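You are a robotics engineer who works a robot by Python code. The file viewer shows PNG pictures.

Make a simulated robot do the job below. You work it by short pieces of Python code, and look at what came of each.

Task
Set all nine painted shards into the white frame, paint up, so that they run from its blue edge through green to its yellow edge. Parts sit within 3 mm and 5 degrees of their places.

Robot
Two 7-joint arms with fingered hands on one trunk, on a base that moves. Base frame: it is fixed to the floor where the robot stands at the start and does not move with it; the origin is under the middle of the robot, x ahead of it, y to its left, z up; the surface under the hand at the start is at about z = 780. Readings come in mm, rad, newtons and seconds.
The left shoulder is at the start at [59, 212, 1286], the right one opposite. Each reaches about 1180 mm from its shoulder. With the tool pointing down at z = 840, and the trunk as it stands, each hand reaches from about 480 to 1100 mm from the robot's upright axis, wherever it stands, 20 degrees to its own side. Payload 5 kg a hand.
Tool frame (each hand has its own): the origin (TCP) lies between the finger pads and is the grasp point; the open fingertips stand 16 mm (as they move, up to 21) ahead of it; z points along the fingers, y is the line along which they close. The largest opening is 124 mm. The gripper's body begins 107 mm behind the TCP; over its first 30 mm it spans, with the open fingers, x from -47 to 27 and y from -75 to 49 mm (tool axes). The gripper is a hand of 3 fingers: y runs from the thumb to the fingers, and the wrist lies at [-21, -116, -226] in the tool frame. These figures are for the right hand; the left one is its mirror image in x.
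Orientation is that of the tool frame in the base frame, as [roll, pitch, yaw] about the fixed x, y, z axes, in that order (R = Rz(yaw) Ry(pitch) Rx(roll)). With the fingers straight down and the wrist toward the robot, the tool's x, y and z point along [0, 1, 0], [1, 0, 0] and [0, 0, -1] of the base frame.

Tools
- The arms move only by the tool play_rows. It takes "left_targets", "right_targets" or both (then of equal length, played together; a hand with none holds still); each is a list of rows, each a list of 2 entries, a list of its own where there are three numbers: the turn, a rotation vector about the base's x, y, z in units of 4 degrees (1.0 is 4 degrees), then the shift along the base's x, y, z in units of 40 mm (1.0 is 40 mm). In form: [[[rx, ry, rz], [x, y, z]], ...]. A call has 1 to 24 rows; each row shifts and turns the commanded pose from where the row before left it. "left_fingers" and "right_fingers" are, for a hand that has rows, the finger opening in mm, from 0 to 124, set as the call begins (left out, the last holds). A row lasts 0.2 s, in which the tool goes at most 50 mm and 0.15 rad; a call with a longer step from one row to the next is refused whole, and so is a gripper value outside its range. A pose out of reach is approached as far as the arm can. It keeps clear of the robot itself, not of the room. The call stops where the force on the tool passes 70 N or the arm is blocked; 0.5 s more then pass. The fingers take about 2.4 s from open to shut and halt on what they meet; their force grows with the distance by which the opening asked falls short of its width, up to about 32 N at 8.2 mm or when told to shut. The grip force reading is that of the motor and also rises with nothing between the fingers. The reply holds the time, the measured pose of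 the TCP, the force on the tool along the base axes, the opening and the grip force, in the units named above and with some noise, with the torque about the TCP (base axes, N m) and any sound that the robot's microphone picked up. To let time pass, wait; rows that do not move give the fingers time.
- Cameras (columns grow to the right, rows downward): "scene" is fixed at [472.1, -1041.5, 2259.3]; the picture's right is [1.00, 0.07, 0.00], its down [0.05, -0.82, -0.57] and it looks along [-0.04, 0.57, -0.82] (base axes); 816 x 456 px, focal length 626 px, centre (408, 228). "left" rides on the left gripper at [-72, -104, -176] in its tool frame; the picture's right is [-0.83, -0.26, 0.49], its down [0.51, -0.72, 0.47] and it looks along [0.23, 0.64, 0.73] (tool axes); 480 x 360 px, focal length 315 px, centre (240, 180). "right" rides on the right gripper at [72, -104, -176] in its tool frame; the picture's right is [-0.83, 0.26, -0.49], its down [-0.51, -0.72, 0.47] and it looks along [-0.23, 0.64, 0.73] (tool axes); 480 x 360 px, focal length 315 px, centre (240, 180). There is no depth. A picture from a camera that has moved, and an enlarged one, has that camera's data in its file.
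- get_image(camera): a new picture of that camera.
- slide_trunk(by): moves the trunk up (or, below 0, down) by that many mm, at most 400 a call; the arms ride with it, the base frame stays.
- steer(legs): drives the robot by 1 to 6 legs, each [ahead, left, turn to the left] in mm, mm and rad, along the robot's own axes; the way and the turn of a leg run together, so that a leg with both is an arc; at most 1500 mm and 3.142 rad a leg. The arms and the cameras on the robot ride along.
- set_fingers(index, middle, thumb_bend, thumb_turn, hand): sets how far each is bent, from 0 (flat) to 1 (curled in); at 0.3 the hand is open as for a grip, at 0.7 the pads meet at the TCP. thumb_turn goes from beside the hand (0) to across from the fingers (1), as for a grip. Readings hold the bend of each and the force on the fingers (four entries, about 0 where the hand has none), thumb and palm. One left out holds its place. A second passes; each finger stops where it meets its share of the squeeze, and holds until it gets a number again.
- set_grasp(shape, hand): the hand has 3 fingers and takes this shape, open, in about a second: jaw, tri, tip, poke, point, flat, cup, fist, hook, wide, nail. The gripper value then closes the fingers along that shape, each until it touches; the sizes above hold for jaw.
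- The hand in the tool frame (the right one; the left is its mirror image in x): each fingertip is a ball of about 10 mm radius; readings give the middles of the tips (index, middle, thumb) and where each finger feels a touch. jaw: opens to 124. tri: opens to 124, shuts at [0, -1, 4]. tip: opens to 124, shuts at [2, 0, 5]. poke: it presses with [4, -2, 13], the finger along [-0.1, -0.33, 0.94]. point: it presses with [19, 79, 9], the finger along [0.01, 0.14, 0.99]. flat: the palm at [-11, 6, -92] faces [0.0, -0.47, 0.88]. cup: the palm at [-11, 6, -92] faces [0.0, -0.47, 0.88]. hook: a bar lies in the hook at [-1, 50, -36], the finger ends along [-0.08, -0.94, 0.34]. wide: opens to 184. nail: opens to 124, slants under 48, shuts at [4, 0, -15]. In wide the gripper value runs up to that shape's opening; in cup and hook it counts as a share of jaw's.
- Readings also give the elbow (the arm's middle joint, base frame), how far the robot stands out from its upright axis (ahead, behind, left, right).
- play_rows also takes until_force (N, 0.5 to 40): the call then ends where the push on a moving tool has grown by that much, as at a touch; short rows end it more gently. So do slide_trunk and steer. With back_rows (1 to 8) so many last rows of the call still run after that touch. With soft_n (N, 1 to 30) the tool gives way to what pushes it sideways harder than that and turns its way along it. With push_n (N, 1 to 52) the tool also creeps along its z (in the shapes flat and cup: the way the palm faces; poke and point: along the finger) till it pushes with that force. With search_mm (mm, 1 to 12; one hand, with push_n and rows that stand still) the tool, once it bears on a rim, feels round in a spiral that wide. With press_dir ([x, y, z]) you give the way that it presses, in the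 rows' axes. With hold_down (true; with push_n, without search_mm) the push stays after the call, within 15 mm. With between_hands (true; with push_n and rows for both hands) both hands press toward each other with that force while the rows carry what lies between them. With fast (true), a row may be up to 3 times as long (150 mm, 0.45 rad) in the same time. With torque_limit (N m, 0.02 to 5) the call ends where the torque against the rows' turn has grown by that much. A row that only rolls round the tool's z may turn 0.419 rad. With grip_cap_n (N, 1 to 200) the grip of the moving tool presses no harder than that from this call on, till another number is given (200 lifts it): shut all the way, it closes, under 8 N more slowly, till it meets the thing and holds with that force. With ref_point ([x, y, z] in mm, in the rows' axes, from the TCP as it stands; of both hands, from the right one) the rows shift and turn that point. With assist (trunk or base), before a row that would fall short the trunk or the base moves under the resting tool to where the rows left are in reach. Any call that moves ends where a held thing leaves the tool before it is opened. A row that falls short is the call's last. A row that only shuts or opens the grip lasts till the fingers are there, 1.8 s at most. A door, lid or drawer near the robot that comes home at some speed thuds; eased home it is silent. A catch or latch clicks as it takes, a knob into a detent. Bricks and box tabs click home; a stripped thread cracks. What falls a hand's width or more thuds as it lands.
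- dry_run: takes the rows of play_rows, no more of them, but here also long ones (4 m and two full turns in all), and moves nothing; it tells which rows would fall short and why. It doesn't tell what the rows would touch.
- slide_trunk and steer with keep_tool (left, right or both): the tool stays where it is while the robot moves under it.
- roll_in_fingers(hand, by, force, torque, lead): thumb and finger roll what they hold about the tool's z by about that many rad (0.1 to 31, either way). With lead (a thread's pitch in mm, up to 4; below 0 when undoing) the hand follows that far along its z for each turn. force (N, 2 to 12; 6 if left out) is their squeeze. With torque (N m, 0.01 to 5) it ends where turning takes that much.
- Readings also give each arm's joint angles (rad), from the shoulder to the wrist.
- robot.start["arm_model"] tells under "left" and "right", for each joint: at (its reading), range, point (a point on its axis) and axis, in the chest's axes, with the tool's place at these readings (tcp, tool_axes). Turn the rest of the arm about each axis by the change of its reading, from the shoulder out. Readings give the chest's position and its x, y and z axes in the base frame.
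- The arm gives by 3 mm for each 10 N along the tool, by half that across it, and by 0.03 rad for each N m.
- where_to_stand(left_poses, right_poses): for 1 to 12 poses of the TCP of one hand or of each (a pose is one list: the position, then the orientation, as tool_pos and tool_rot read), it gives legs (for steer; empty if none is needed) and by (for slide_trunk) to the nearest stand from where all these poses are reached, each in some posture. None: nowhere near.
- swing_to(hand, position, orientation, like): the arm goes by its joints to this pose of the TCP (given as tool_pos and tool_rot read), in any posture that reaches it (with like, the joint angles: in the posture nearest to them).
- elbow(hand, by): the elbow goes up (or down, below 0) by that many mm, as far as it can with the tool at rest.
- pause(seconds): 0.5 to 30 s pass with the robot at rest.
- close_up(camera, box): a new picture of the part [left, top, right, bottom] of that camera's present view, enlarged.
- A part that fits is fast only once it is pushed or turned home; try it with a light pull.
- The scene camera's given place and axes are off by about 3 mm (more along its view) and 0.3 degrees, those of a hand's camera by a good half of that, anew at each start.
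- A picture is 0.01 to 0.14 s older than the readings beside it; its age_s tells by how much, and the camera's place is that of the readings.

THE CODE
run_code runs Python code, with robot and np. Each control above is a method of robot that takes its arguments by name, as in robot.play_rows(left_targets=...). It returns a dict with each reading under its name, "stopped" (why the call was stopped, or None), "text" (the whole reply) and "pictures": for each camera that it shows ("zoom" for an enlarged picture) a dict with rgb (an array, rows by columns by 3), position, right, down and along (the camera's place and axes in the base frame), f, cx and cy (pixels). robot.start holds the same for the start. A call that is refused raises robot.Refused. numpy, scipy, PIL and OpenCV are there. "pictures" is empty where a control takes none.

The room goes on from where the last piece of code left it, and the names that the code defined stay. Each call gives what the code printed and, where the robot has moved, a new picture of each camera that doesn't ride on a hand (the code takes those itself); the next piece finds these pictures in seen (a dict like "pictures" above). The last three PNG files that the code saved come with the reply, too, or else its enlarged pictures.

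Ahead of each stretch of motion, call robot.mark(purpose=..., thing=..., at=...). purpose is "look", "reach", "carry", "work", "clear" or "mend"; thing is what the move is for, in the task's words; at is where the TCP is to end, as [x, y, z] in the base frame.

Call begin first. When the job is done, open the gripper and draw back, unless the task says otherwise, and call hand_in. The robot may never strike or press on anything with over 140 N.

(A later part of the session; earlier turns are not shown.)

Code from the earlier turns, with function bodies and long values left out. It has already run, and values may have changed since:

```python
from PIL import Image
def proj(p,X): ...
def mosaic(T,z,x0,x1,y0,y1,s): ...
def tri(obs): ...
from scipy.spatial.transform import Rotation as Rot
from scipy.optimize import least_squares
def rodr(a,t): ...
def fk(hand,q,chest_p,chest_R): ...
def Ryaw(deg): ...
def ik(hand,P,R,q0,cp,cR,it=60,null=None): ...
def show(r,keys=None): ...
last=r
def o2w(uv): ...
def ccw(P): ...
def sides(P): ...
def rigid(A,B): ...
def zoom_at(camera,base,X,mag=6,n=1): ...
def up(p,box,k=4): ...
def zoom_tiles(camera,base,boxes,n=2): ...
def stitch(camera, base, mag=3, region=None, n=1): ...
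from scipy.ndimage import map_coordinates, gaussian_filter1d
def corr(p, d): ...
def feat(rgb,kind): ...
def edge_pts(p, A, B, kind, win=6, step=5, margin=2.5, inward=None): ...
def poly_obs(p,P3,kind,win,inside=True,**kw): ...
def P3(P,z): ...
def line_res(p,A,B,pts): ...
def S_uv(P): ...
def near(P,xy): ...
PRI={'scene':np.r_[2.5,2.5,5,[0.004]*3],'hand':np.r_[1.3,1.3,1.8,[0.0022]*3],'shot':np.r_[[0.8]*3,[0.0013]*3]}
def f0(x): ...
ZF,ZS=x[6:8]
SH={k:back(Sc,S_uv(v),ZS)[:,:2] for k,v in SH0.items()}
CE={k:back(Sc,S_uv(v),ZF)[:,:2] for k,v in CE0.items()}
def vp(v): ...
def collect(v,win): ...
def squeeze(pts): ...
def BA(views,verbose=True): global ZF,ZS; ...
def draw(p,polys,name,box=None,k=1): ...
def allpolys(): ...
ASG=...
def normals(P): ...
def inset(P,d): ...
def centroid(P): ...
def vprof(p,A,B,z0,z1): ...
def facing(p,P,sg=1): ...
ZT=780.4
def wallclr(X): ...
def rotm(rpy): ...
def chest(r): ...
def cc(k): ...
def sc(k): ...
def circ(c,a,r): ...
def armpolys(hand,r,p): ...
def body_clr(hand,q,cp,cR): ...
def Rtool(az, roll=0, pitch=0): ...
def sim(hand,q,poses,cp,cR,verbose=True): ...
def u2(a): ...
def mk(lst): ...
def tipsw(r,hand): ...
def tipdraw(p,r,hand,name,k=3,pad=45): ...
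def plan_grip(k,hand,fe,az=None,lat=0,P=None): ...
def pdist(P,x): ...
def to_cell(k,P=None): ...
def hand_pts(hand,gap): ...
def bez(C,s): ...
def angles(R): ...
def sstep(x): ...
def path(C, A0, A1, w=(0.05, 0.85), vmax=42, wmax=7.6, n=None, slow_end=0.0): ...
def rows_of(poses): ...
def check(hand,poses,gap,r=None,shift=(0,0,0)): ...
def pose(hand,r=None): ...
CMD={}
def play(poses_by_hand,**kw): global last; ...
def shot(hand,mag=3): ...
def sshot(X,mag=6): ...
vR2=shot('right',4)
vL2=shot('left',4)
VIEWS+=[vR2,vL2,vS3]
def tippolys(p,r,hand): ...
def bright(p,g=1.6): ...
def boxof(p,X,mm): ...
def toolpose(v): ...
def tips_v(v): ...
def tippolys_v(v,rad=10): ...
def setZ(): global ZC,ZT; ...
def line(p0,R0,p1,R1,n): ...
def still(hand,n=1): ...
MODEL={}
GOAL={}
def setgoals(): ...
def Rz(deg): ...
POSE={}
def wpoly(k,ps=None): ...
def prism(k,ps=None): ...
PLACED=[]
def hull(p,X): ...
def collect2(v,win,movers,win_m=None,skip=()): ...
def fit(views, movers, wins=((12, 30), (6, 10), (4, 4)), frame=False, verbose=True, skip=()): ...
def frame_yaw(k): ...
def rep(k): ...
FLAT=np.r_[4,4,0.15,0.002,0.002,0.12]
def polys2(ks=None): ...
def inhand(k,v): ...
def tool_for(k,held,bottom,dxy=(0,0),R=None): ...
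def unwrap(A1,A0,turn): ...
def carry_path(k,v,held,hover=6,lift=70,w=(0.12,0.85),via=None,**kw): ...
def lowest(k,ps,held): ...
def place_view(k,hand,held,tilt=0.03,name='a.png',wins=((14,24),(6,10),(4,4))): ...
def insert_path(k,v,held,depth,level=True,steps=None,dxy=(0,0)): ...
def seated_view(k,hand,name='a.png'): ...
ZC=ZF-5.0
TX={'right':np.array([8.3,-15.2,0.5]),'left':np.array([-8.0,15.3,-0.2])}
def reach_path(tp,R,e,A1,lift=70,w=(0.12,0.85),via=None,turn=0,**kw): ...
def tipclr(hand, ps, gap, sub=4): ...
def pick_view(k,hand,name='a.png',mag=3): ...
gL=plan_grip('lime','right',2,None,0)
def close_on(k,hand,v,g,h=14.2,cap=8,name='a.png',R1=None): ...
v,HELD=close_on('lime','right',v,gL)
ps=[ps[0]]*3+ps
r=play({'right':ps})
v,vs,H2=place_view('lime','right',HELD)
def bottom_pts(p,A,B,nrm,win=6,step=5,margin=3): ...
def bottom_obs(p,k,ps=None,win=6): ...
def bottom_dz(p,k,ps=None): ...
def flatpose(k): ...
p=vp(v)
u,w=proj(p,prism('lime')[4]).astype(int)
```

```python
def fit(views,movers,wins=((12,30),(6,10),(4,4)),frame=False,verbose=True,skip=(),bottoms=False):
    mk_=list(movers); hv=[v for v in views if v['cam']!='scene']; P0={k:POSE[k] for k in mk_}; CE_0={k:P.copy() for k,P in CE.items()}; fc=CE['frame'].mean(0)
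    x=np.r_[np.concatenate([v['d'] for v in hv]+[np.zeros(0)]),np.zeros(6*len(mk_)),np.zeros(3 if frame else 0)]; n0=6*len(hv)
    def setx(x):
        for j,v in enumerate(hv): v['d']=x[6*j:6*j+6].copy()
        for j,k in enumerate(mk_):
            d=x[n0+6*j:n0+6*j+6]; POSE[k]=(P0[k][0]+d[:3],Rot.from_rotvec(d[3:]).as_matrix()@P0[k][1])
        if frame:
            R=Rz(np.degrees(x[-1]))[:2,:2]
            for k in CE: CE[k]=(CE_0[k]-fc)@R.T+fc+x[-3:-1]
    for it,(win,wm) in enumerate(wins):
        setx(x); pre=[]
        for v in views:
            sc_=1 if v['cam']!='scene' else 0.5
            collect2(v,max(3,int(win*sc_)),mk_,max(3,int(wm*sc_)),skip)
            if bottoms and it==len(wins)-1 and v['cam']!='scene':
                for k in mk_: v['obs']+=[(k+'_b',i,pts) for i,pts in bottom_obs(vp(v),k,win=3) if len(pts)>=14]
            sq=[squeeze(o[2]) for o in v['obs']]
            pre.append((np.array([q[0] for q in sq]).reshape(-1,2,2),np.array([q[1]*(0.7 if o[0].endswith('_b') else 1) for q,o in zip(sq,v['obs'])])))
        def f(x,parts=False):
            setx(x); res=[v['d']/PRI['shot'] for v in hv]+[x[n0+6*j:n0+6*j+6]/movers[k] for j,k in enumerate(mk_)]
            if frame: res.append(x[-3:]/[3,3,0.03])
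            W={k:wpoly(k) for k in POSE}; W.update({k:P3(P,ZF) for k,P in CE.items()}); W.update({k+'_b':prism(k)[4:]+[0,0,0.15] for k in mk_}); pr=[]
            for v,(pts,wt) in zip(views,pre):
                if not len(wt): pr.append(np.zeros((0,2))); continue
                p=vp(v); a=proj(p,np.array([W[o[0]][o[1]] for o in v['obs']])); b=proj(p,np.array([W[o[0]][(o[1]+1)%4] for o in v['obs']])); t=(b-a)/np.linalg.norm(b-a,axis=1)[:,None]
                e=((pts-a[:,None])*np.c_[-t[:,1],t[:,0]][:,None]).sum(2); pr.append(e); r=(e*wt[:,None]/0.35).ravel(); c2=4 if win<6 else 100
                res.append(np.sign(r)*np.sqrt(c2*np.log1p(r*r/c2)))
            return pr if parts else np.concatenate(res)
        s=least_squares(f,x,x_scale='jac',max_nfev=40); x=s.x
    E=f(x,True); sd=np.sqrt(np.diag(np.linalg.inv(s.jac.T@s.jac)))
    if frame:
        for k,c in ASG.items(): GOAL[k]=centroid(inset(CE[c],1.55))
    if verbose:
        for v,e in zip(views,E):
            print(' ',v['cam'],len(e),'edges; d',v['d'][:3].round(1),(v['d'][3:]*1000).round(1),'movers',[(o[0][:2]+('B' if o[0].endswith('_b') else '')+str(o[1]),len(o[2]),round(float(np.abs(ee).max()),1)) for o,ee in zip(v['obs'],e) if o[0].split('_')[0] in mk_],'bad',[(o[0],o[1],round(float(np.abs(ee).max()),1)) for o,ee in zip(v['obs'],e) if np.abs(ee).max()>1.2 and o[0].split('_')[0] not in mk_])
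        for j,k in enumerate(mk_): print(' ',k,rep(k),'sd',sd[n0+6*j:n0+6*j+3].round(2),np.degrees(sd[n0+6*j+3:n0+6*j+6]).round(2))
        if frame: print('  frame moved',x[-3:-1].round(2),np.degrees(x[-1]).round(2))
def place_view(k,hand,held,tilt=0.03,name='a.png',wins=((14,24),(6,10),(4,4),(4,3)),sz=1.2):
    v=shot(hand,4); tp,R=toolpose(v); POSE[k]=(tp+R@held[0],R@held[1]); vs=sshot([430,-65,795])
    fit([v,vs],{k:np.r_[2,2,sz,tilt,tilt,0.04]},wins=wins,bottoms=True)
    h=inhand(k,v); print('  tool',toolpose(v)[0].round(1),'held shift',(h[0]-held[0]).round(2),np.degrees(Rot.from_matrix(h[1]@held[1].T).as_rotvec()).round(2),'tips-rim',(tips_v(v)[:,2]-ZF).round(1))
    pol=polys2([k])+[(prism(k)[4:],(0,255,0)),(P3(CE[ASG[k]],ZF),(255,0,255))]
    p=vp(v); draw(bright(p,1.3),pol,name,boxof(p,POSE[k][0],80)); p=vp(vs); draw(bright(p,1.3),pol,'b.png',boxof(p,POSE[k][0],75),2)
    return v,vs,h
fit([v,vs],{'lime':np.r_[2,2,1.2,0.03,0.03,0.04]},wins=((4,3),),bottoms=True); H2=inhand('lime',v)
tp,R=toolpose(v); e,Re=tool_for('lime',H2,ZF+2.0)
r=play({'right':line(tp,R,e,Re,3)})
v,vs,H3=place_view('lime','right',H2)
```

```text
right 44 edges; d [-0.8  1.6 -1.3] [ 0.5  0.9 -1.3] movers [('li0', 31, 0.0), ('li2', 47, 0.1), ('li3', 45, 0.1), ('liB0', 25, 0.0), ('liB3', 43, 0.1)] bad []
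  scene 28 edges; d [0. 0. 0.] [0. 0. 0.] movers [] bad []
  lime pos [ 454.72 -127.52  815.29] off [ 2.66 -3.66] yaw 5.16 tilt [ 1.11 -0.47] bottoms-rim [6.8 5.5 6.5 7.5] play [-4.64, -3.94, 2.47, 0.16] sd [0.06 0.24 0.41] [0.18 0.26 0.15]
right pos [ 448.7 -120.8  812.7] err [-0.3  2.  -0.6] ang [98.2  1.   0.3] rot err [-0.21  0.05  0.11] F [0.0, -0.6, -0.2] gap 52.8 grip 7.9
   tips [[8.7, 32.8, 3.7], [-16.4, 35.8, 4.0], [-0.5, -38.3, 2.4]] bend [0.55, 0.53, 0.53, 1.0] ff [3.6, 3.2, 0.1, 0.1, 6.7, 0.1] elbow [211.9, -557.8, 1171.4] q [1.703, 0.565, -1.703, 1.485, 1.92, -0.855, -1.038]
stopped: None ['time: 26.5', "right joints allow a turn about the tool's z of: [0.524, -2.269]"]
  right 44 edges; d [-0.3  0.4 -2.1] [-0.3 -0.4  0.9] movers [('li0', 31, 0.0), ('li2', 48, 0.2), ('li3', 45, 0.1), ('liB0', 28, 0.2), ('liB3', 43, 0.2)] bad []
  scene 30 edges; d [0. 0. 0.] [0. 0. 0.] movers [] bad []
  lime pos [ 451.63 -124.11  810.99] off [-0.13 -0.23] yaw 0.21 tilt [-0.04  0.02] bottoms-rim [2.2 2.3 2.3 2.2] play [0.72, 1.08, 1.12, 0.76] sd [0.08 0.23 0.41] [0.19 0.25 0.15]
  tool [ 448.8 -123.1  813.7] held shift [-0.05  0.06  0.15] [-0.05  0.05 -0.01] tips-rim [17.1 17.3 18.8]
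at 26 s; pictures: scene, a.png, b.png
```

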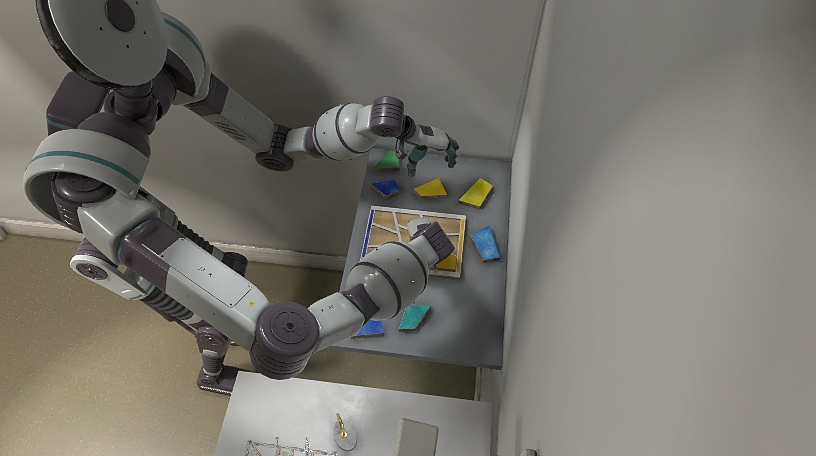

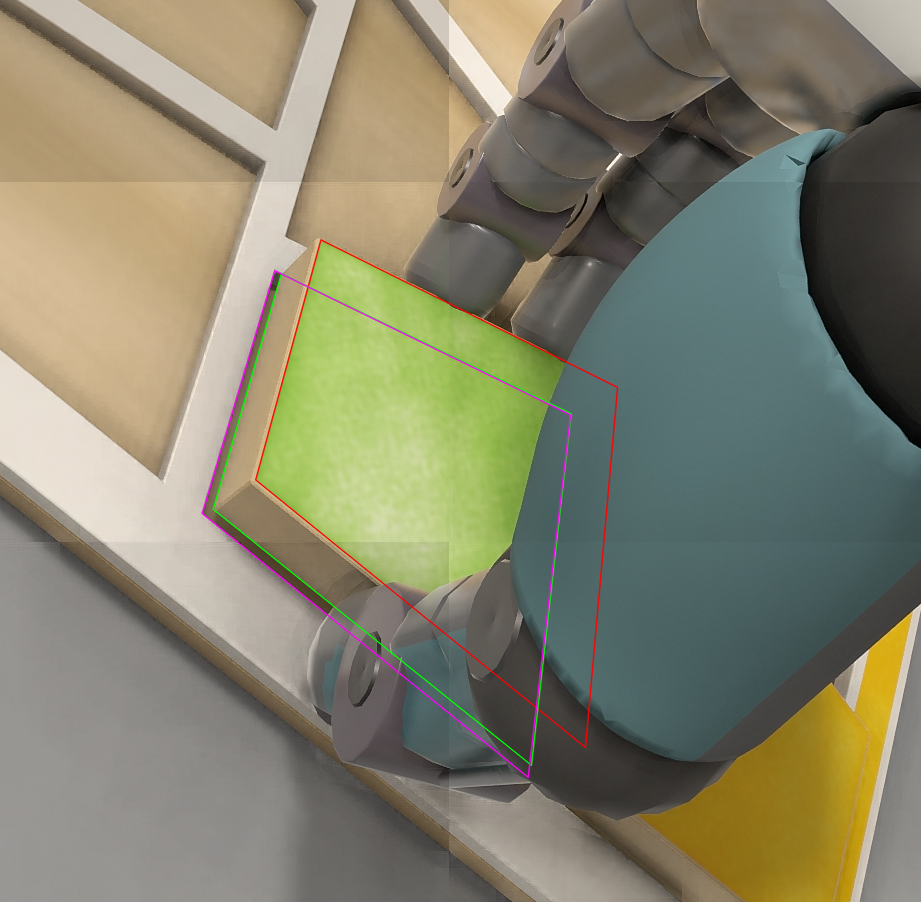

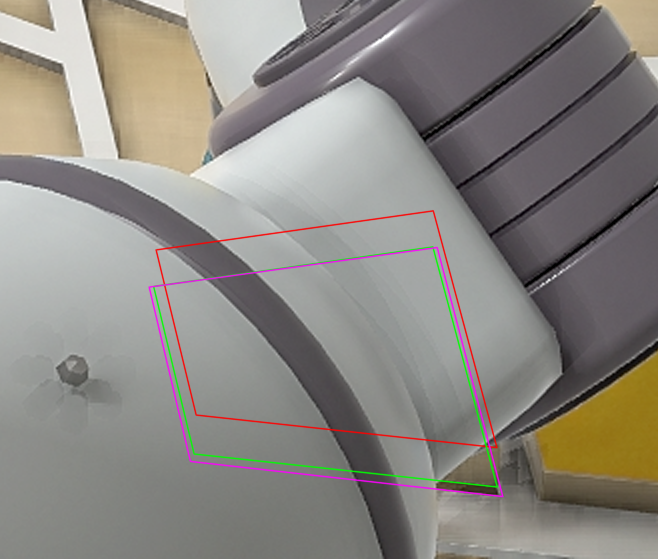

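```python
def insert(k,hand,v,held,depth=3.6,n=4):
    tp,R=toolpose(v); b=POSE[k][0][2]-16.15
    ps=[(tp,R)]+[tool_for(k,held,z) for z in np.linspace(b,ZF-depth,n+1)[1:]]
    robot.mark(purpose='carry',thing=NAME[k],at=ps[-1][0].tolist())
    r=play({hand:ps},until_force=3)
    v,vs,h=place_view(k,hand,held,wins=((14,14),(4,4),(4,3)),sz=0.5,tilt=0.01)
    return v,h,(prism(k)[4:,2]-ZF).max()
def release(k,hand,extra=12):
    robot.mark(purpose='clear',thing=NAME[k],at=CMD[hand][0].tolist())
    r=play({hand:still(hand)},**{hand+'_fingers':float(min(124,last[hand+'_finger_gap']+extra))})
    return seated_view(k,hand)[0]
def done(k):
    PLACED.append(k); t,R=POSE[k]; POSE[k]=(np.r_[t[:2],ZC+16.15],Rz(np.degrees(np.arctan2(R[1,0],R[0,0]))))
NAME={'amber':'amber-yellow shard','lime':'lime-green shard','yellow':'yellow shard','lemon':'lemon-yellow shard','sky':'light blue shard','navy':'dark blue shard','blue':'blue shard','teal':'teal-green shard','green':'green shard'}
v,H4,dz=insert('lime','right',v,H3)
if dz<-0.8: v=release('lime','right')
```

```text
right pos [ 450.7 -121.5  809.1] err [1.8 1.4 1.3] ang [97.9  1.   0.3] rot err [-0.16  0.05 -0.22] F [0.1, 1.1, 0.4] gap 52.8 grip 8.6
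   tips [[8.7, 32.8, 3.7], [-16.4, 35.8, 4.0], [-0.5, -38.3, 2.4]] bend [0.55, 0.53, 0.53, 1.0] ff [3.8, 3.2, 0.0, 0.1, 7.2, 0.1] elbow [214.2, -560.3, 1168.4] q [1.698, 0.564, -1.703, 1.484, 1.913, -0.85, -1.031]
stopped: stopped in row 4 (right hand): the force on the tool changed by as much as was asked; the commanded pose now lies on the row's line, as far along as the tool got ['time: 27.9', "right joints allow a turn about the tool's z of: [0.524, -2.269]", "stopped in row 4 (right hand): the force on the tool changed by as much as was asked; the commanded pose now lies on the row's line, as far along as the tool got"]
  right 43 edges; d [-1.1  1.2 -0.5] [1.3 1.2 1.8] movers [('li0', 30, 0.1), ('li2', 47, 0.2), ('li3', 45, 0.1), ('liB0', 28, 0.7), ('liB3', 42, 0.2)] bad []
  scene 30 edges; d [0. 0. 0.] [0. 0. 0.] movers [] bad []
  lime pos [ 451.64 -124.8   808.43] off [-0.07 -1.03] yaw -0.38 tilt [-0.2   0.47] bottoms-rim [-0.2  0.1 -0.5 -0.6] play [-0.27, 1.21, 1.81, 0.6] sd [0.07 0.2  0.34] [0.17 0.22 0.15]
  tool [ 449.  -123.1  810. ] held shift [ 0.28 -0.69 -1.11] [ 0.47 -0.11  0.12] tips-rim [13.4 13.6 15.1]
at 28 s; pictures: scene, a.png, b.png
```

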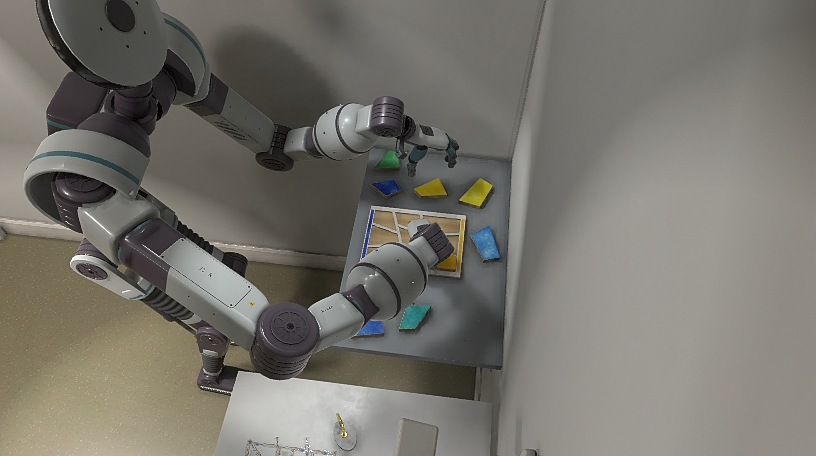

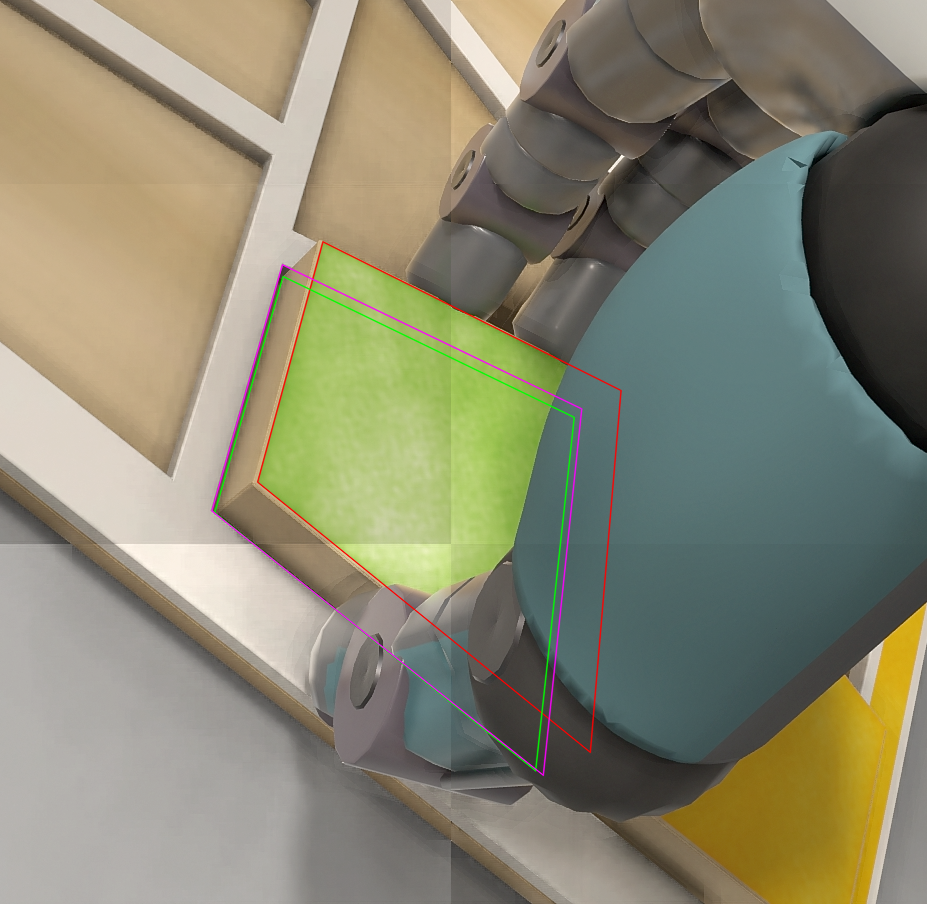

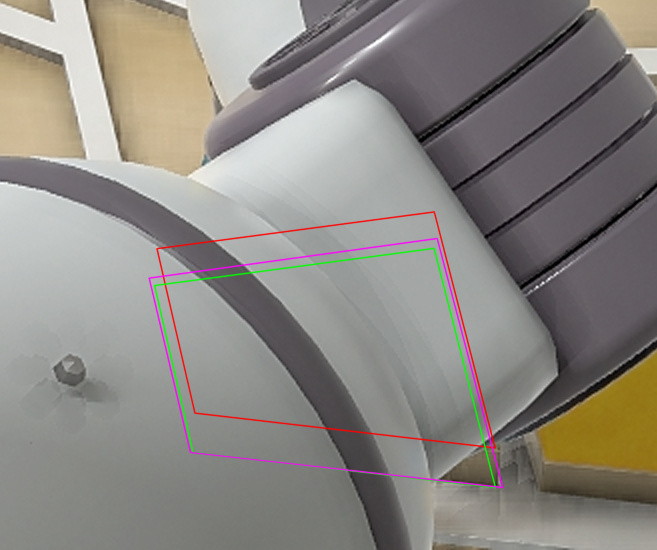

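```python
tp,R=toolpose(v); POSE['lime']=(tp+R@H3[0],R@H3[1])
fit([v,vs],{'lime':np.r_[0.5,0.5,0.5,0.005,0.005,0.01]},wins=((4,4),(4,3)))
h=inhand('lime',v); print((h[0]-H3[0]).round(2),np.degrees(Rot.from_matrix(h[1]@H3[1].T).as_rotvec()).round(2))
p=vp(v); u,w=proj(p,prism('lime')[4]).astype(int); Image.fromarray(up(p,[u-60,w-260,u+190,w+130],3)).save('a.png')
```

```text
right 41 edges; d [-1.1  1.2 -0.5] [1.3 1.1 1.8] movers [('li0', 30, 0.0), ('li2', 46, 0.1), ('li3', 45, 0.1)] bad []
  scene 30 edges; d [0. 0. 0.] [0. 0. 0.] movers [] bad []
  lime pos [ 451.79 -124.15  807.36] off [ 0.01 -0.25] yaw -0.27 tilt [0.06 0.01] bottoms-rim [-1.4 -1.4 -1.4 -1.4] play [0.59, 0.99, 1.14, 0.91] sd [0.08 0.22 0.36] [0.18 0.24 0.16]
[ 0.07 -0.06 -0.03] [-0.01  0.08  0.02]
at 28 s; pictures: a.png
```

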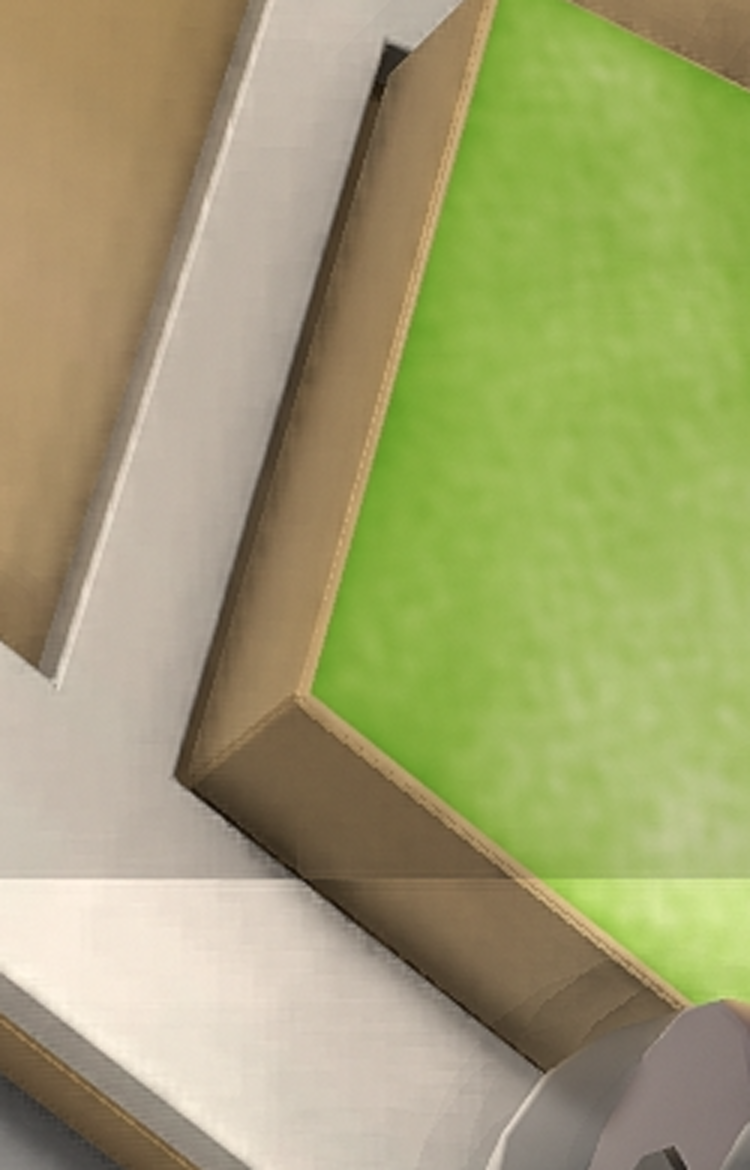

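```python
def place_view(k,hand,held,tilt=0.03,name='a.png',wins=((14,24),(6,10),(4,4),(4,3)),sz=1.2,bottoms=True):
    v=shot(hand,4); tp,R=toolpose(v); POSE[k]=(tp+R@held[0],R@held[1]); vs=sshot([430,-65,795])
    fit([v],{k:np.r_[2,2,sz,tilt,tilt,0.04]},wins=wins[:1],verbose=False); tp,R=toolpose(v); POSE[k]=(tp+R@held[0],R@held[1])
    fit([v,vs],{k:np.r_[2,2,sz,tilt,tilt,0.04]},wins=wins,bottoms=bottoms)
    h=inhand(k,v); print('  tool',toolpose(v)[0].round(1),'held shift',(h[0]-held[0]).round(2),np.degrees(Rot.from_matrix(h[1]@held[1].T).as_rotvec()).round(2),'tips-rim',(tips_v(v)[:,2]-ZF).round(1))
    pol=polys2([k])+[(prism(k)[4:],(0,255,0)),(P3(CE[ASG[k]],ZF),(255,0,255))]
    p=vp(v); draw(bright(p,1.3),pol,name,boxof(p,POSE[k][0],80)); p=vp(vs); draw(bright(p,1.3),pol,'b.png',boxof(p,POSE[k][0],75),2)
    return v,vs,h
def insert(k,hand,v,held,depth=3.6,n=4):
    tp,R=toolpose(v); b=POSE[k][0][2]-16.15
    ps=[(tp,R)]+[tool_for(k,held,z) for z in np.linspace(b,ZF-depth,n+1)[1:]]
    robot.mark(purpose='carry',thing=NAME[k],at=ps[-1][0].tolist())
    r=play({hand:ps},until_force=3)
    v,vs,h=place_view(k,hand,held,wins=((14,14),(4,4),(4,3)),sz=0.5,tilt=0.01,bottoms=False)
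    return v,h,(prism(k)[4:,2]-ZF).max()
v=release('lime','right')
```

```text
right pos [ 450.8 -121.5  809. ] err [ 0.1  0.  -0.1] ang [97.9  1.   0.3] rot err [0.06 0.01 0.  ] F [0.1, 0.5, -0.3] gap 64.7 grip 0.1
   tips [[8.9, 41.9, 5.2], [-15.7, 42.3, 4.5], [0.2, -43.6, 4.3]] bend [0.49, 0.49, 0.49, 1.0] ff [0.0, 0.0, 0.0, 0.0, 0.1, 0.0] elbow [213.3, -560.4, 1168.3] q [1.696, 0.564, -1.703, 1.482, 1.915, -0.848, -1.031]
stopped: None ['time: 29.4', "right joints allow a turn about the tool's z of: [0.524, -2.269]"]
  right 42 edges; d [-1.3  1.  -0.6] [1.  1.5 2. ] movers [('li0', 41, 0.1), ('li2', 53, 0.0), ('li3', 45, 0.0)] bad []
  scene 30 edges; d [0. 0. 0.] [0. 0. 0.] movers [] bad []
  lime pos [ 452.32 -124.22  803.94] off [ 0.52 -0.3 ] yaw 0.00 tilt [ 0.36 -0.26] bottoms-rim [-4.7 -5.2 -4.8 -4.5] play [0.78, 0.63, 1.46, 1.47] sd [0.33 1.35 2.35] [0.96 0.86 0.42]
  frame moved [-0.04  0.05] -0.03
at 29 s; pictures: scene, a.png, b.png
```

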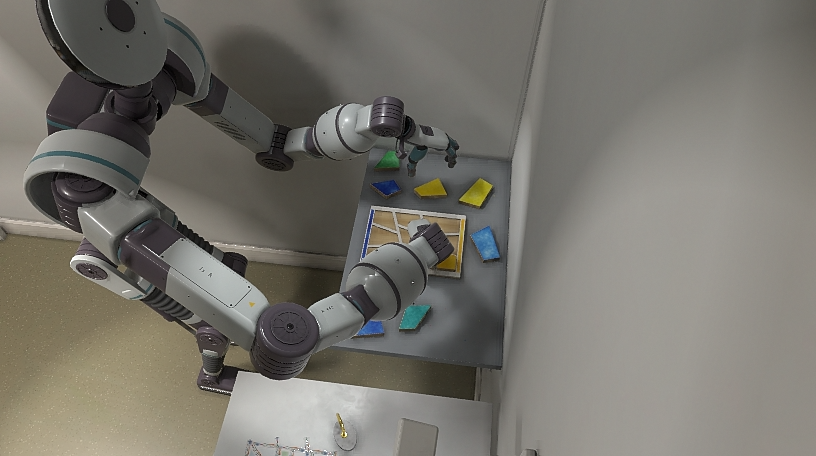

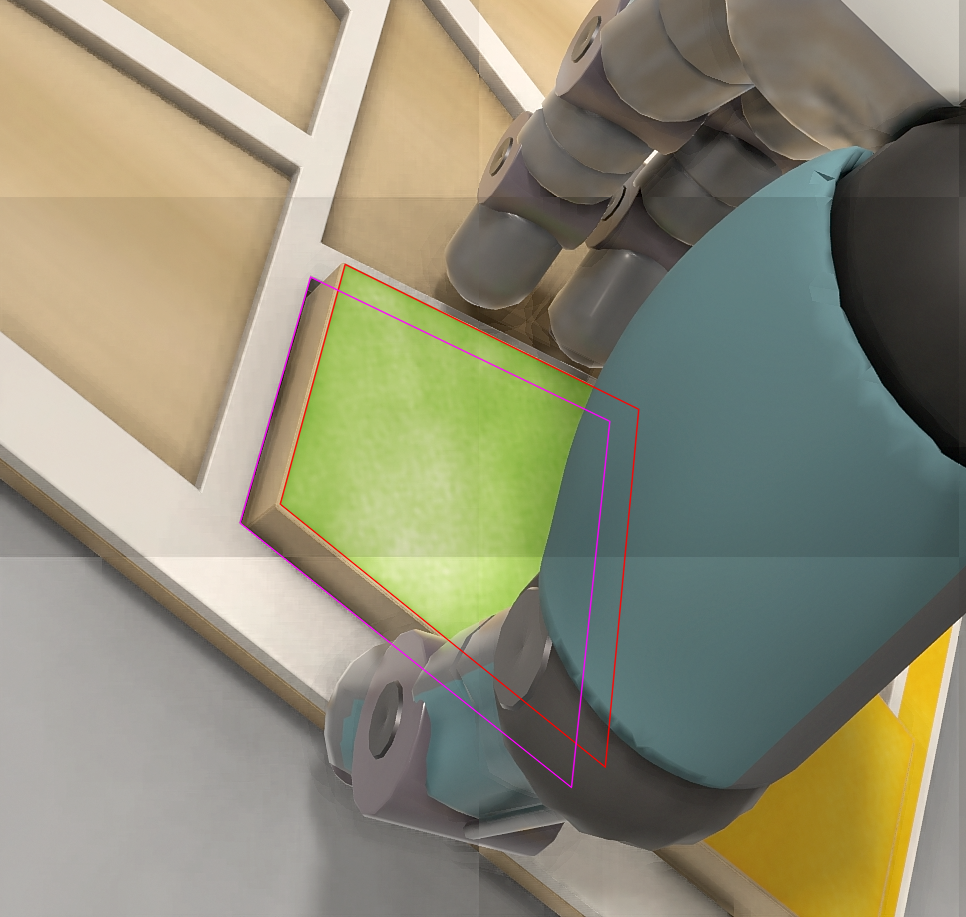

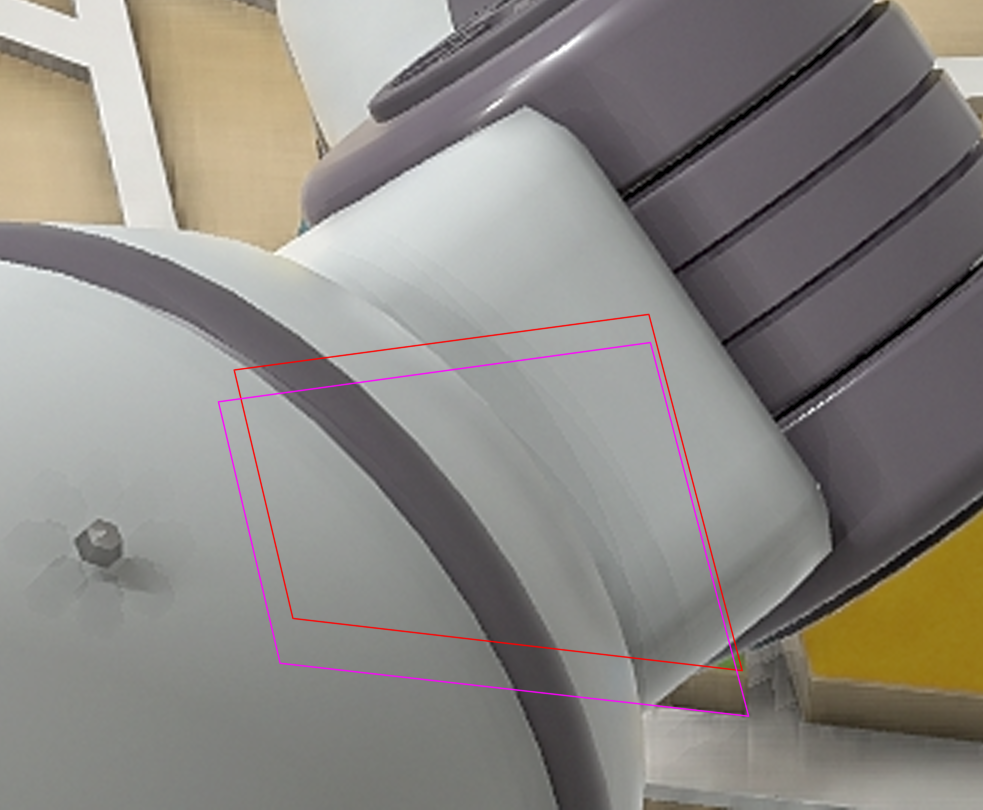

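```python
done('lime')
tp,R=toolpose(v); e=np.array([440,-255,1000.])
ps=path([tp,tp+[0,0,90],e+[0,40,-30],e],angles(R),(122,0,-0.8),w=(0.2,1)); check('right',ps,70); print(tipclr('right',ps,70))
robot.mark(purpose='clear',thing='lime-green shard',at=e.tolist())
r=play({'right':ps},right_fingers=68)
print(r['stands out'])
if r['stopped'] is None:
    robot.mark(purpose='reach',thing='yellow shard',at=[469,121,900])
    r=robot.steer(legs=[[0,-200,0]],keep_tool='left'); last=r; print(r['text'])
```

```text
right rows 9 max step 35.4 4.7 err 0 {'el': 384, 'bul': 193, 'wr': 99, 'cam': 218, 'hand': 161} elbow [ 182. -629. 1255.] [ 1.88  0.74 -1.57  1.52  2.16 -1.38 -1.44]
{'lime': 7.1, 'frame': 4.4}
right pos [ 440.7 -254.1  997.5] err [ 0.7  0.9 -2.5] ang [ 1.219e+02 -1.000e-01 -7.000e-01] rot err [-0.1   0.01 -0.05] F [-0.4, 0.7, -0.3] gap 66.9 grip 0.0
   tips [[8.6, 43.8, 4.6], [-15.9, 43.4, 4.4], [0.8, -44.9, 3.7]] bend [0.48, 0.49, 0.49, 1.0] ff [0.1, 0.0, 0.0, 0.0, 0.1, 0.0] elbow [182.9, -626.8, 1248.7] q [1.874, 0.737, -1.562, 1.515, 2.157, -1.389, -1.428]
stopped: None ['time: 31.7', "right joints allow a turn about the tool's z of: [3.84, -1.92]"]
[841.0, 260.0, 389.0, 588.0]
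time: 36.2
left_tool_pos: [469.7, 120.3, 899.3]
left_tool_rot: [3.121, -0.025, 1.981]
left_force: [-1.0, -0.3, 0.4]
left_torque: [-0.04, 0.0, 0.02]
left_finger_gap: 96.8
left_finger_force: 0.0
left_shape: jaw
left_bend: [0.39, 0.4, 0.39, 0.99]
left_finger forces: [0.0, 0.0, 0.1, 0.0, 0.0, 0.1]
left_fingertips: [[-7.2, 56.8, 4.9], [15.2, 57.2, 5.2], [0.3, -57.8, 3.9]]
left_joint angles: [0.716, 0.431, 0.093, 1.878, 0.171, -1.599, 0.356]
left_elbow: [-22.1, 92.2, 885.3]
right_tool_pos: [440.6, -455.0, 998.2]
right_tool_rot: [3.129, -0.003, -2.586]
right_force: [-0.4, -0.1, 1.0]
right_torque: [0.01, -0.02, -0.02]
right_finger_gap: 66.9
right_finger_force: 0.0
right_shape: jaw
right_bend: [0.48, 0.49, 0.49, 1.0]
right_finger forces: [0.0, 0.1, 0.0, 0.0, 0.0, 0.0]
right_fingertips: [[8.6, 43.8, 4.6], [-15.9, 43.4, 4.4], [0.8, -44.9, 3.7]]
right_joint angles: [1.873, 0.735, -1.564, 1.513, 2.157, -1.388, -1.428]
right_elbow: [184.7, -829.4, 1251.8]
trunk travel left (down, up): [-477.0, 87.0]
robot x, y, heading: [-248.8, -319.5, 0.001]
stands out: [841.0, 260.0, 510.0, 588.0]
chest position: [-211.7, -320.7, 1294.6]
chest axes: [[0.9223, -0.0029, -0.3864], [0.0032, 1.0, 0.0001], [0.3864, -0.0013, 0.9223]]
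at 36 s; pictures: scene
```

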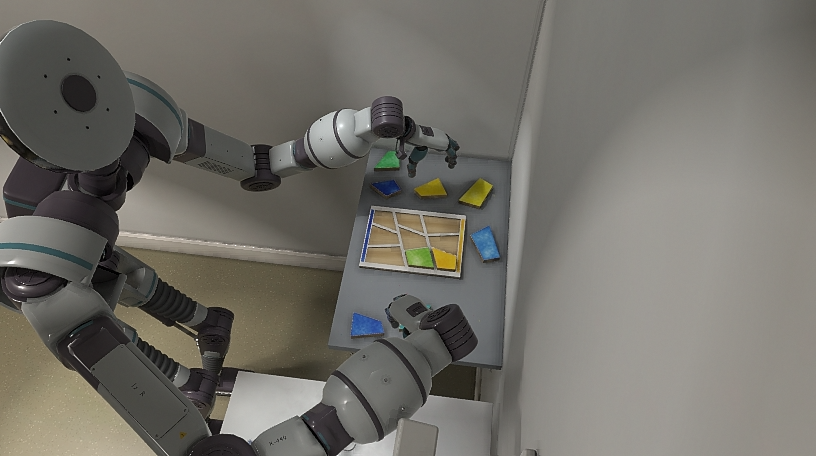

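```python
def close_on(k,hand,v,g,h=14.8,cap=8,name='a.png',R1=None,wait=5):
    tp,R=toolpose(v); R1=R if R1 is None else R1; zt=(np.array([[TX[hand][0],35,5.0],[TX[hand][1],35,5.0],[0,-38,4.2]])@R1.T)[:,2].mean()
    e=np.r_[g['xy'],ZT+h-zt]; print('  correction',(e-tp).round(1))
    robot.mark(purpose='reach',thing=NAME[k],at=e.tolist())
    r=play({hand:[(tp,R)]+[(e,R1)]*(1+wait)},**{hand+'_fingers':0},grip_cap_n=cap); print('  touch',r.get(hand+'_touch'))
    v=shot(hand,4); vs=sshot(POSE[k][0]); fit([v,vs],{k:np.r_[4,4,0.8,0.015,0.015,0.12]},wins=((14,36),(6,12),(4,4),(4,3))); held=inhand(k,v)
    print('  held',held[0].round(1),'tips above table',(tips_v(v)[:,2]-ZT).round(1))
    p=vp(v); draw(bright(p,1.3),polys2([k])+tippolys_v(v,9),name,boxof(p,POSE[k][0],80)); return v,held
vs=sshot([430,-65,795]); SEAT=np.r_[2,2,3,0.05,0.05,0.04]
v=shot('left',3); fit([v,vs],{'lime':SEAT,'amber':SEAT},wins=((14,14),(4,4)),frame=True)
for k in ('lime','amber'): PLACED.remove(k); done(k)
gY=plan_grip('yellow','left',1,28,-1); print(gY)
tp,R=toolpose(v); e=np.r_[gY['xy'],ZT+16.3+4.7]
ps=path([tp,e+[0,0,50],e],angles(R),(28,0,-0.6),w=(0,0.6),slow_end=1,vmax=30); check('left',ps,97); print(tipclr('left',ps,97))
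robot.mark(purpose='reach',thing=NAME['yellow'],at=e.tolist())
r=play({'left':ps})
v=pick_view('yellow','left')
```

```text
left 19 edges; d [-0.  -1.   0.3] [-0.2  0.6 -0.8] movers [] bad []
  scene 42 edges; d [0. 0. 0.] [0. 0. 0.] movers [('li0', 26, 0.1), ('li1', 23, 0.1), ('li2', 26, 0.1), ('li3', 16, 0.1), ('am0', 19, 0.0), ('am1', 13, 0.1), ('am2', 29, 0.0), ('am3', 23, 0.1)] bad []
  lime pos [ 452.55 -124.38  804.2 ] off [ 0.84 -0.43] yaw -0.17 tilt [-0.15 -0.24] bottoms-rim [-4.7 -4.6 -4.3 -4.6] play [0.55, 0.27, 1.56, 1.7] sd [0.09 1.21 1.92] [0.36 0.66 0.32]
  amber pos [ 520.59 -126.13  803.43] off [-0.38  0.83] yaw 0.51 tilt [ 0.01 -0.21] bottoms-rim [-5.4 -5.4 -5.3 -5.2] play [1.69, 1.25, 0.19, 0.48] sd [0.11 1.26 2.02] [0.4  0.8  0.34]
  frame moved [ 0.04 -0.03] 0.01
{'k': 'yellow', 'hand': 'left', 'az': 28, 'xy': array([471.10693932, 121.61702359]), 'gap': np.float64(79.34246058673784), 'ys': array([ 47.86580287,  49.67123029, -49.67123029]), 'margins': [(30, 37), (54, 14), (20, 14)]}
left rows 7 max step 22.6 2.2 err 0 {'el': 135, 'bul': 116, 'wr': 140, 'cam': 256, 'hand': 85} elbow [-55.  68. 863.] [ 0.63  0.37  0.09  1.77  0.09 -1.43  0.43]
{'yellow': 8.6}
left pos [472.1 123.7 799.9] err [ 1.   2.1 -1. ] ang [28.  -0.2 -0.5] rot err [0.18 0.15 0.03] F [-0.8, 0.0, 0.7] gap 96.8 grip 0.1
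   tips [[-7.2, 56.8, 4.9], [15.2, 57.2, 5.2], [0.3, -57.8, 3.9]] bend [0.39, 0.4, 0.39, 0.99] ff [0.0, 0.1, 0.0, 0.0, 0.0, 0.0] elbow [-52.7, 67.6, 860.2] q [0.63, 0.374, 0.093, 1.768, 0.089, -1.429, 0.429]
stopped: None ['time: 38.0', "left joints allow a turn about the tool's z of: [3.84, -3.316]"]
  left 16 edges; d [ 0.6 -0.  -0.3] [-0.7  1.   0.5] movers [('ye0', 61, 0.1), ('ye1', 40, 0.2), ('ye3', 10, 0.2)] bad []
  scene 26 edges; d [0. 0. 0.] [0. 0. 0.] movers [('ye0', 29, 0.1), ('ye1', 21, 0.5), ('ye2', 27, 0.1), ('ye3', 6, 0.3)] bad []
  yellow pos [473.76 123.96 796.06] off [-46.85 187.23] yaw 27.34 tilt [-0.01 -0.02] bottoms-rim [-12.7 -12.7 -12.7 -12.7] play [150.86, 47.59, -207.56, -5.5] sd [0.07 0.07 0.05] [0.06 0.05 0.12]
  tool [471.2 122.  800.5] [28.  -0.3 -0.4] tips above table [16.1 15.9 16.2]
at 38 s; pictures: scene, a.png
```

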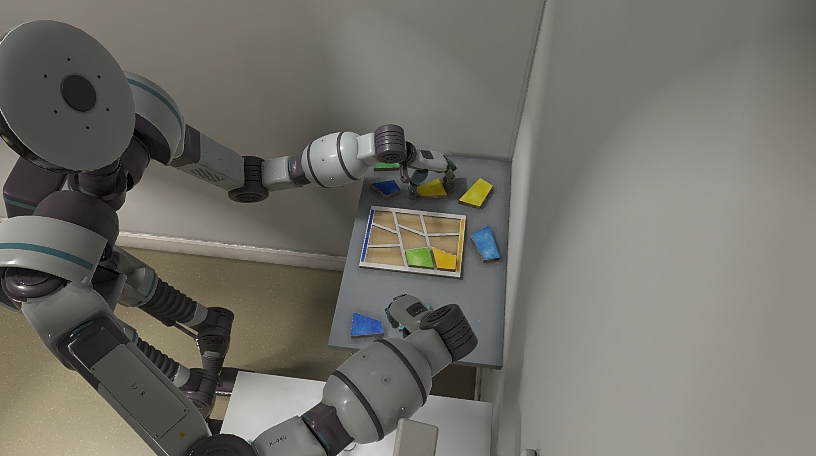

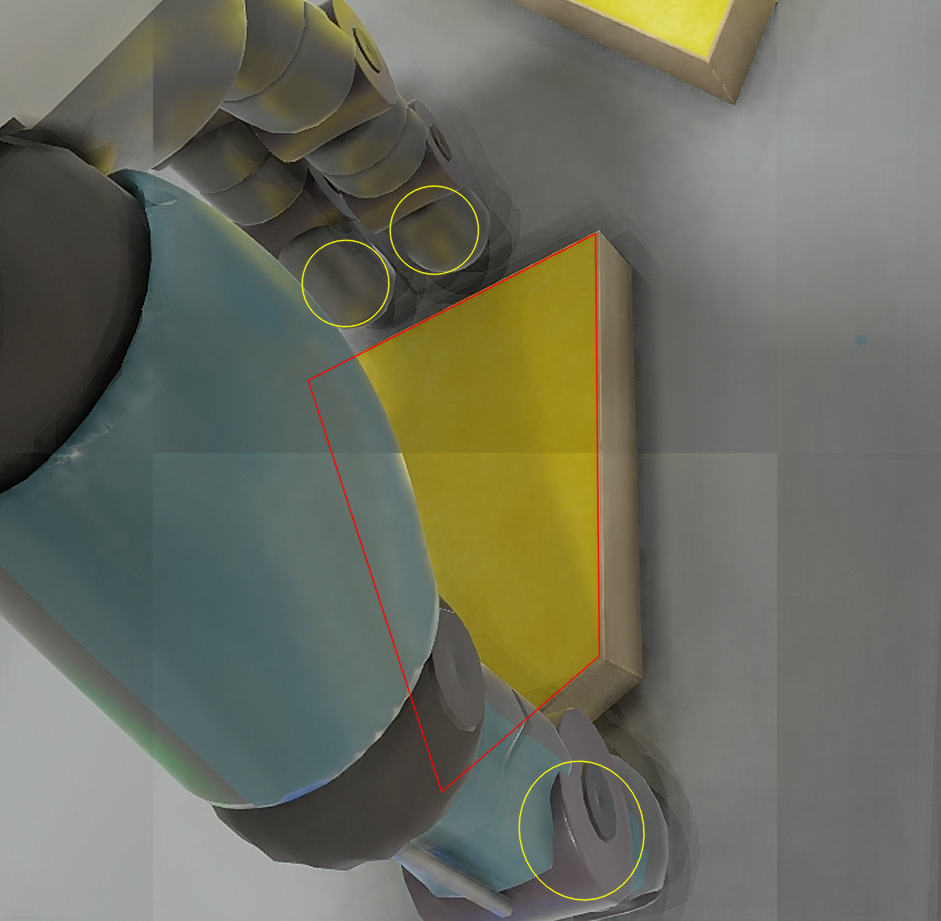

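```python
v,HELD=close_on('yellow','left',v,gY,h=14.6,name='c.png')
def gripped(hand): ff=last[hand+'_finger forces']; return ff[4]>2.5 and ff[0]+ff[1]>2.5
if gripped('left'):
    ps=carry_path('yellow',v,HELD,hover=5,lift=65,vmax=34); check('left',ps,76); print(lowest('yellow',ps,HELD))
    robot.mark(purpose='carry',thing=NAME['yellow'],at=ps[-1][0].tolist())
    r=play({'left':ps}); print(r.get('left_touch'))
    v,vs,H2=place_view('yellow','left',HELD)
```

```text
correction [-0.1 -0.4 -1.3]
left pos [470.9 122.  799.1] err [-0.2  0.4 -0. ] ang [28.  -0.2 -0.5] rot err [ 0.03 -0.11  0.  ] F [0.8, 0.5, -0.6] gap 79.0 grip 0.1
   tips [[-8.5, 44.3, 4.7], [14.6, 46.9, 4.4], [-0.4, -53.2, 3.5]] bend [0.48, 0.46, 0.43, 0.99] ff [0.4, 0.1, 0.1, 0.1, 0.3, 0.1] elbow [-54.0, 65.3, 863.2] q [0.627, 0.372, 0.093, 1.77, 0.087, -1.429, 0.431]
stopped: None ['time: 39.6', "left joints allow a turn about the tool's z of: [3.84, -3.316]"]
  touch [[-8.7, 34.3, 5.1], None, [2.3, -43.5, 4.2]]
  left 15 edges; d [-0.3 -0.4  0.3] [-1.2  1.2  0.3] movers [('ye0', 82, 0.1), ('ye1', 52, 0.2)] bad []
  scene 24 edges; d [0. 0. 0.] [0. 0. 0.] movers [('ye0', 29, 0.2), ('ye1', 18, 0.4), ('ye2', 25, 0.2)] bad []
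  yellow pos [470.51 122.52 795.91] off [-50.04 185.77] yaw 27.76 tilt [-0.13 -0.08] bottoms-rim [-13.  -12.8 -12.7 -13. ] play [148.31, 50.59, -206.64, -9.04] sd [0.17 0.17 0.26] [0.24 0.49 0.23]
  held [1.1 0.8 3.9] tips above table [15.5 16.  15.9]
at 40 s; pictures: scene, c.png
```

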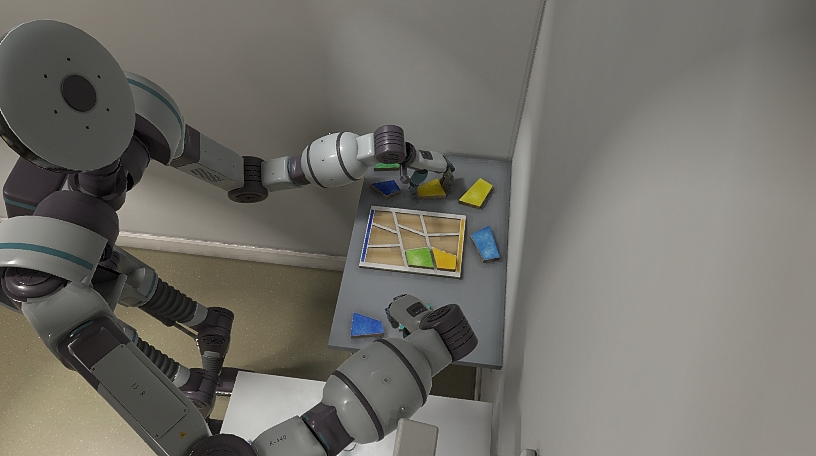

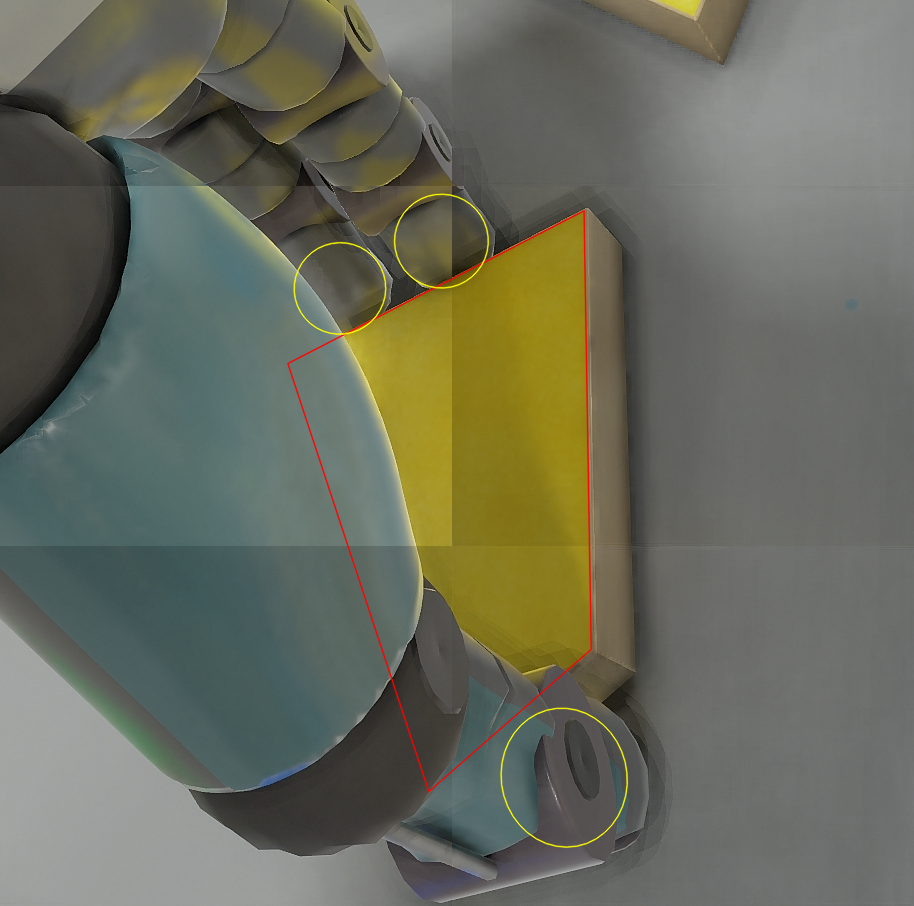

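```python
def grip_view(k,hand,name='c.png'):
    v=shot(hand,4); vs=sshot(POSE[k][0]); fit([v,vs],{k:np.r_[4,4,0.8,0.015,0.015,0.12]},wins=((14,36),(6,12),(4,4),(4,3))); held=inhand(k,v)
    print('  held',held[0].round(1),'tips above table',(tips_v(v)[:,2]-ZT).round(1),'touch',last.get(hand+'_touch'))
    p=vp(v); draw(bright(p,1.3),polys2([k])+tippolys_v(v,9),name,boxof(p,POSE[k][0],80)); return v,held
tp,R=toolpose(v)
r=play({'left':[(tp,R)]+[(tp+[0,0,-1.2],R)]*4})
v,HELD=grip_view('yellow','left')
```

```text
left pos [471.6 122.9 799.9] err [1.3 1.8 1.3] ang [28.  -0.2 -0.7] rot err [ 0.06 -0.14 -0.  ] F [-0.1, -0.4, 0.7] gap 73.6 grip 8.3
   tips [[-8.4, 41.4, 4.7], [15.0, 44.9, 5.0], [0.2, -51.3, 4.3]] bend [0.49, 0.47, 0.45, 0.99] ff [4.6, 3.1, 0.1, 0.0, 7.1, 0.0] elbow [-54.0, 65.3, 863.2] q [0.628, 0.372, 0.093, 1.766, 0.086, -1.426, 0.431]
stopped: None ['time: 40.5', "left joints allow a turn about the tool's z of: [3.665, -3.316]"]
  left 15 edges; d [-0.9 -1.2  0.8] [ 0.5  1.  -1. ] movers [('ye0', 84, 0.0), ('ye1', 38, 0.2)] bad []
  scene 23 edges; d [0. 0. 0.] [0. 0. 0.] movers [('ye0', 29, 0.3), ('ye1', 17, 0.4), ('ye2', 25, 0.1)] bad []
  yellow pos [470.7  123.49 796.09] off [-49.88 186.9 ] yaw 25.63 tilt [-0.36 -0.09] bottoms-rim [-12.9 -12.4 -12.5 -13. ] play [150.0, 51.01, -206.69, -8.16] sd [0.19 0.17 0.25] [0.24 0.51 0.25]
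  held [2.3 0.4 3.3] tips above table [15.1 14.9 14.7] touch [[-8.8, 35.5, 5.1], [16.1, 36.8, 5.1], [1.7, -41.9, 4.3]]
at 41 s; pictures: scene, c.png
```

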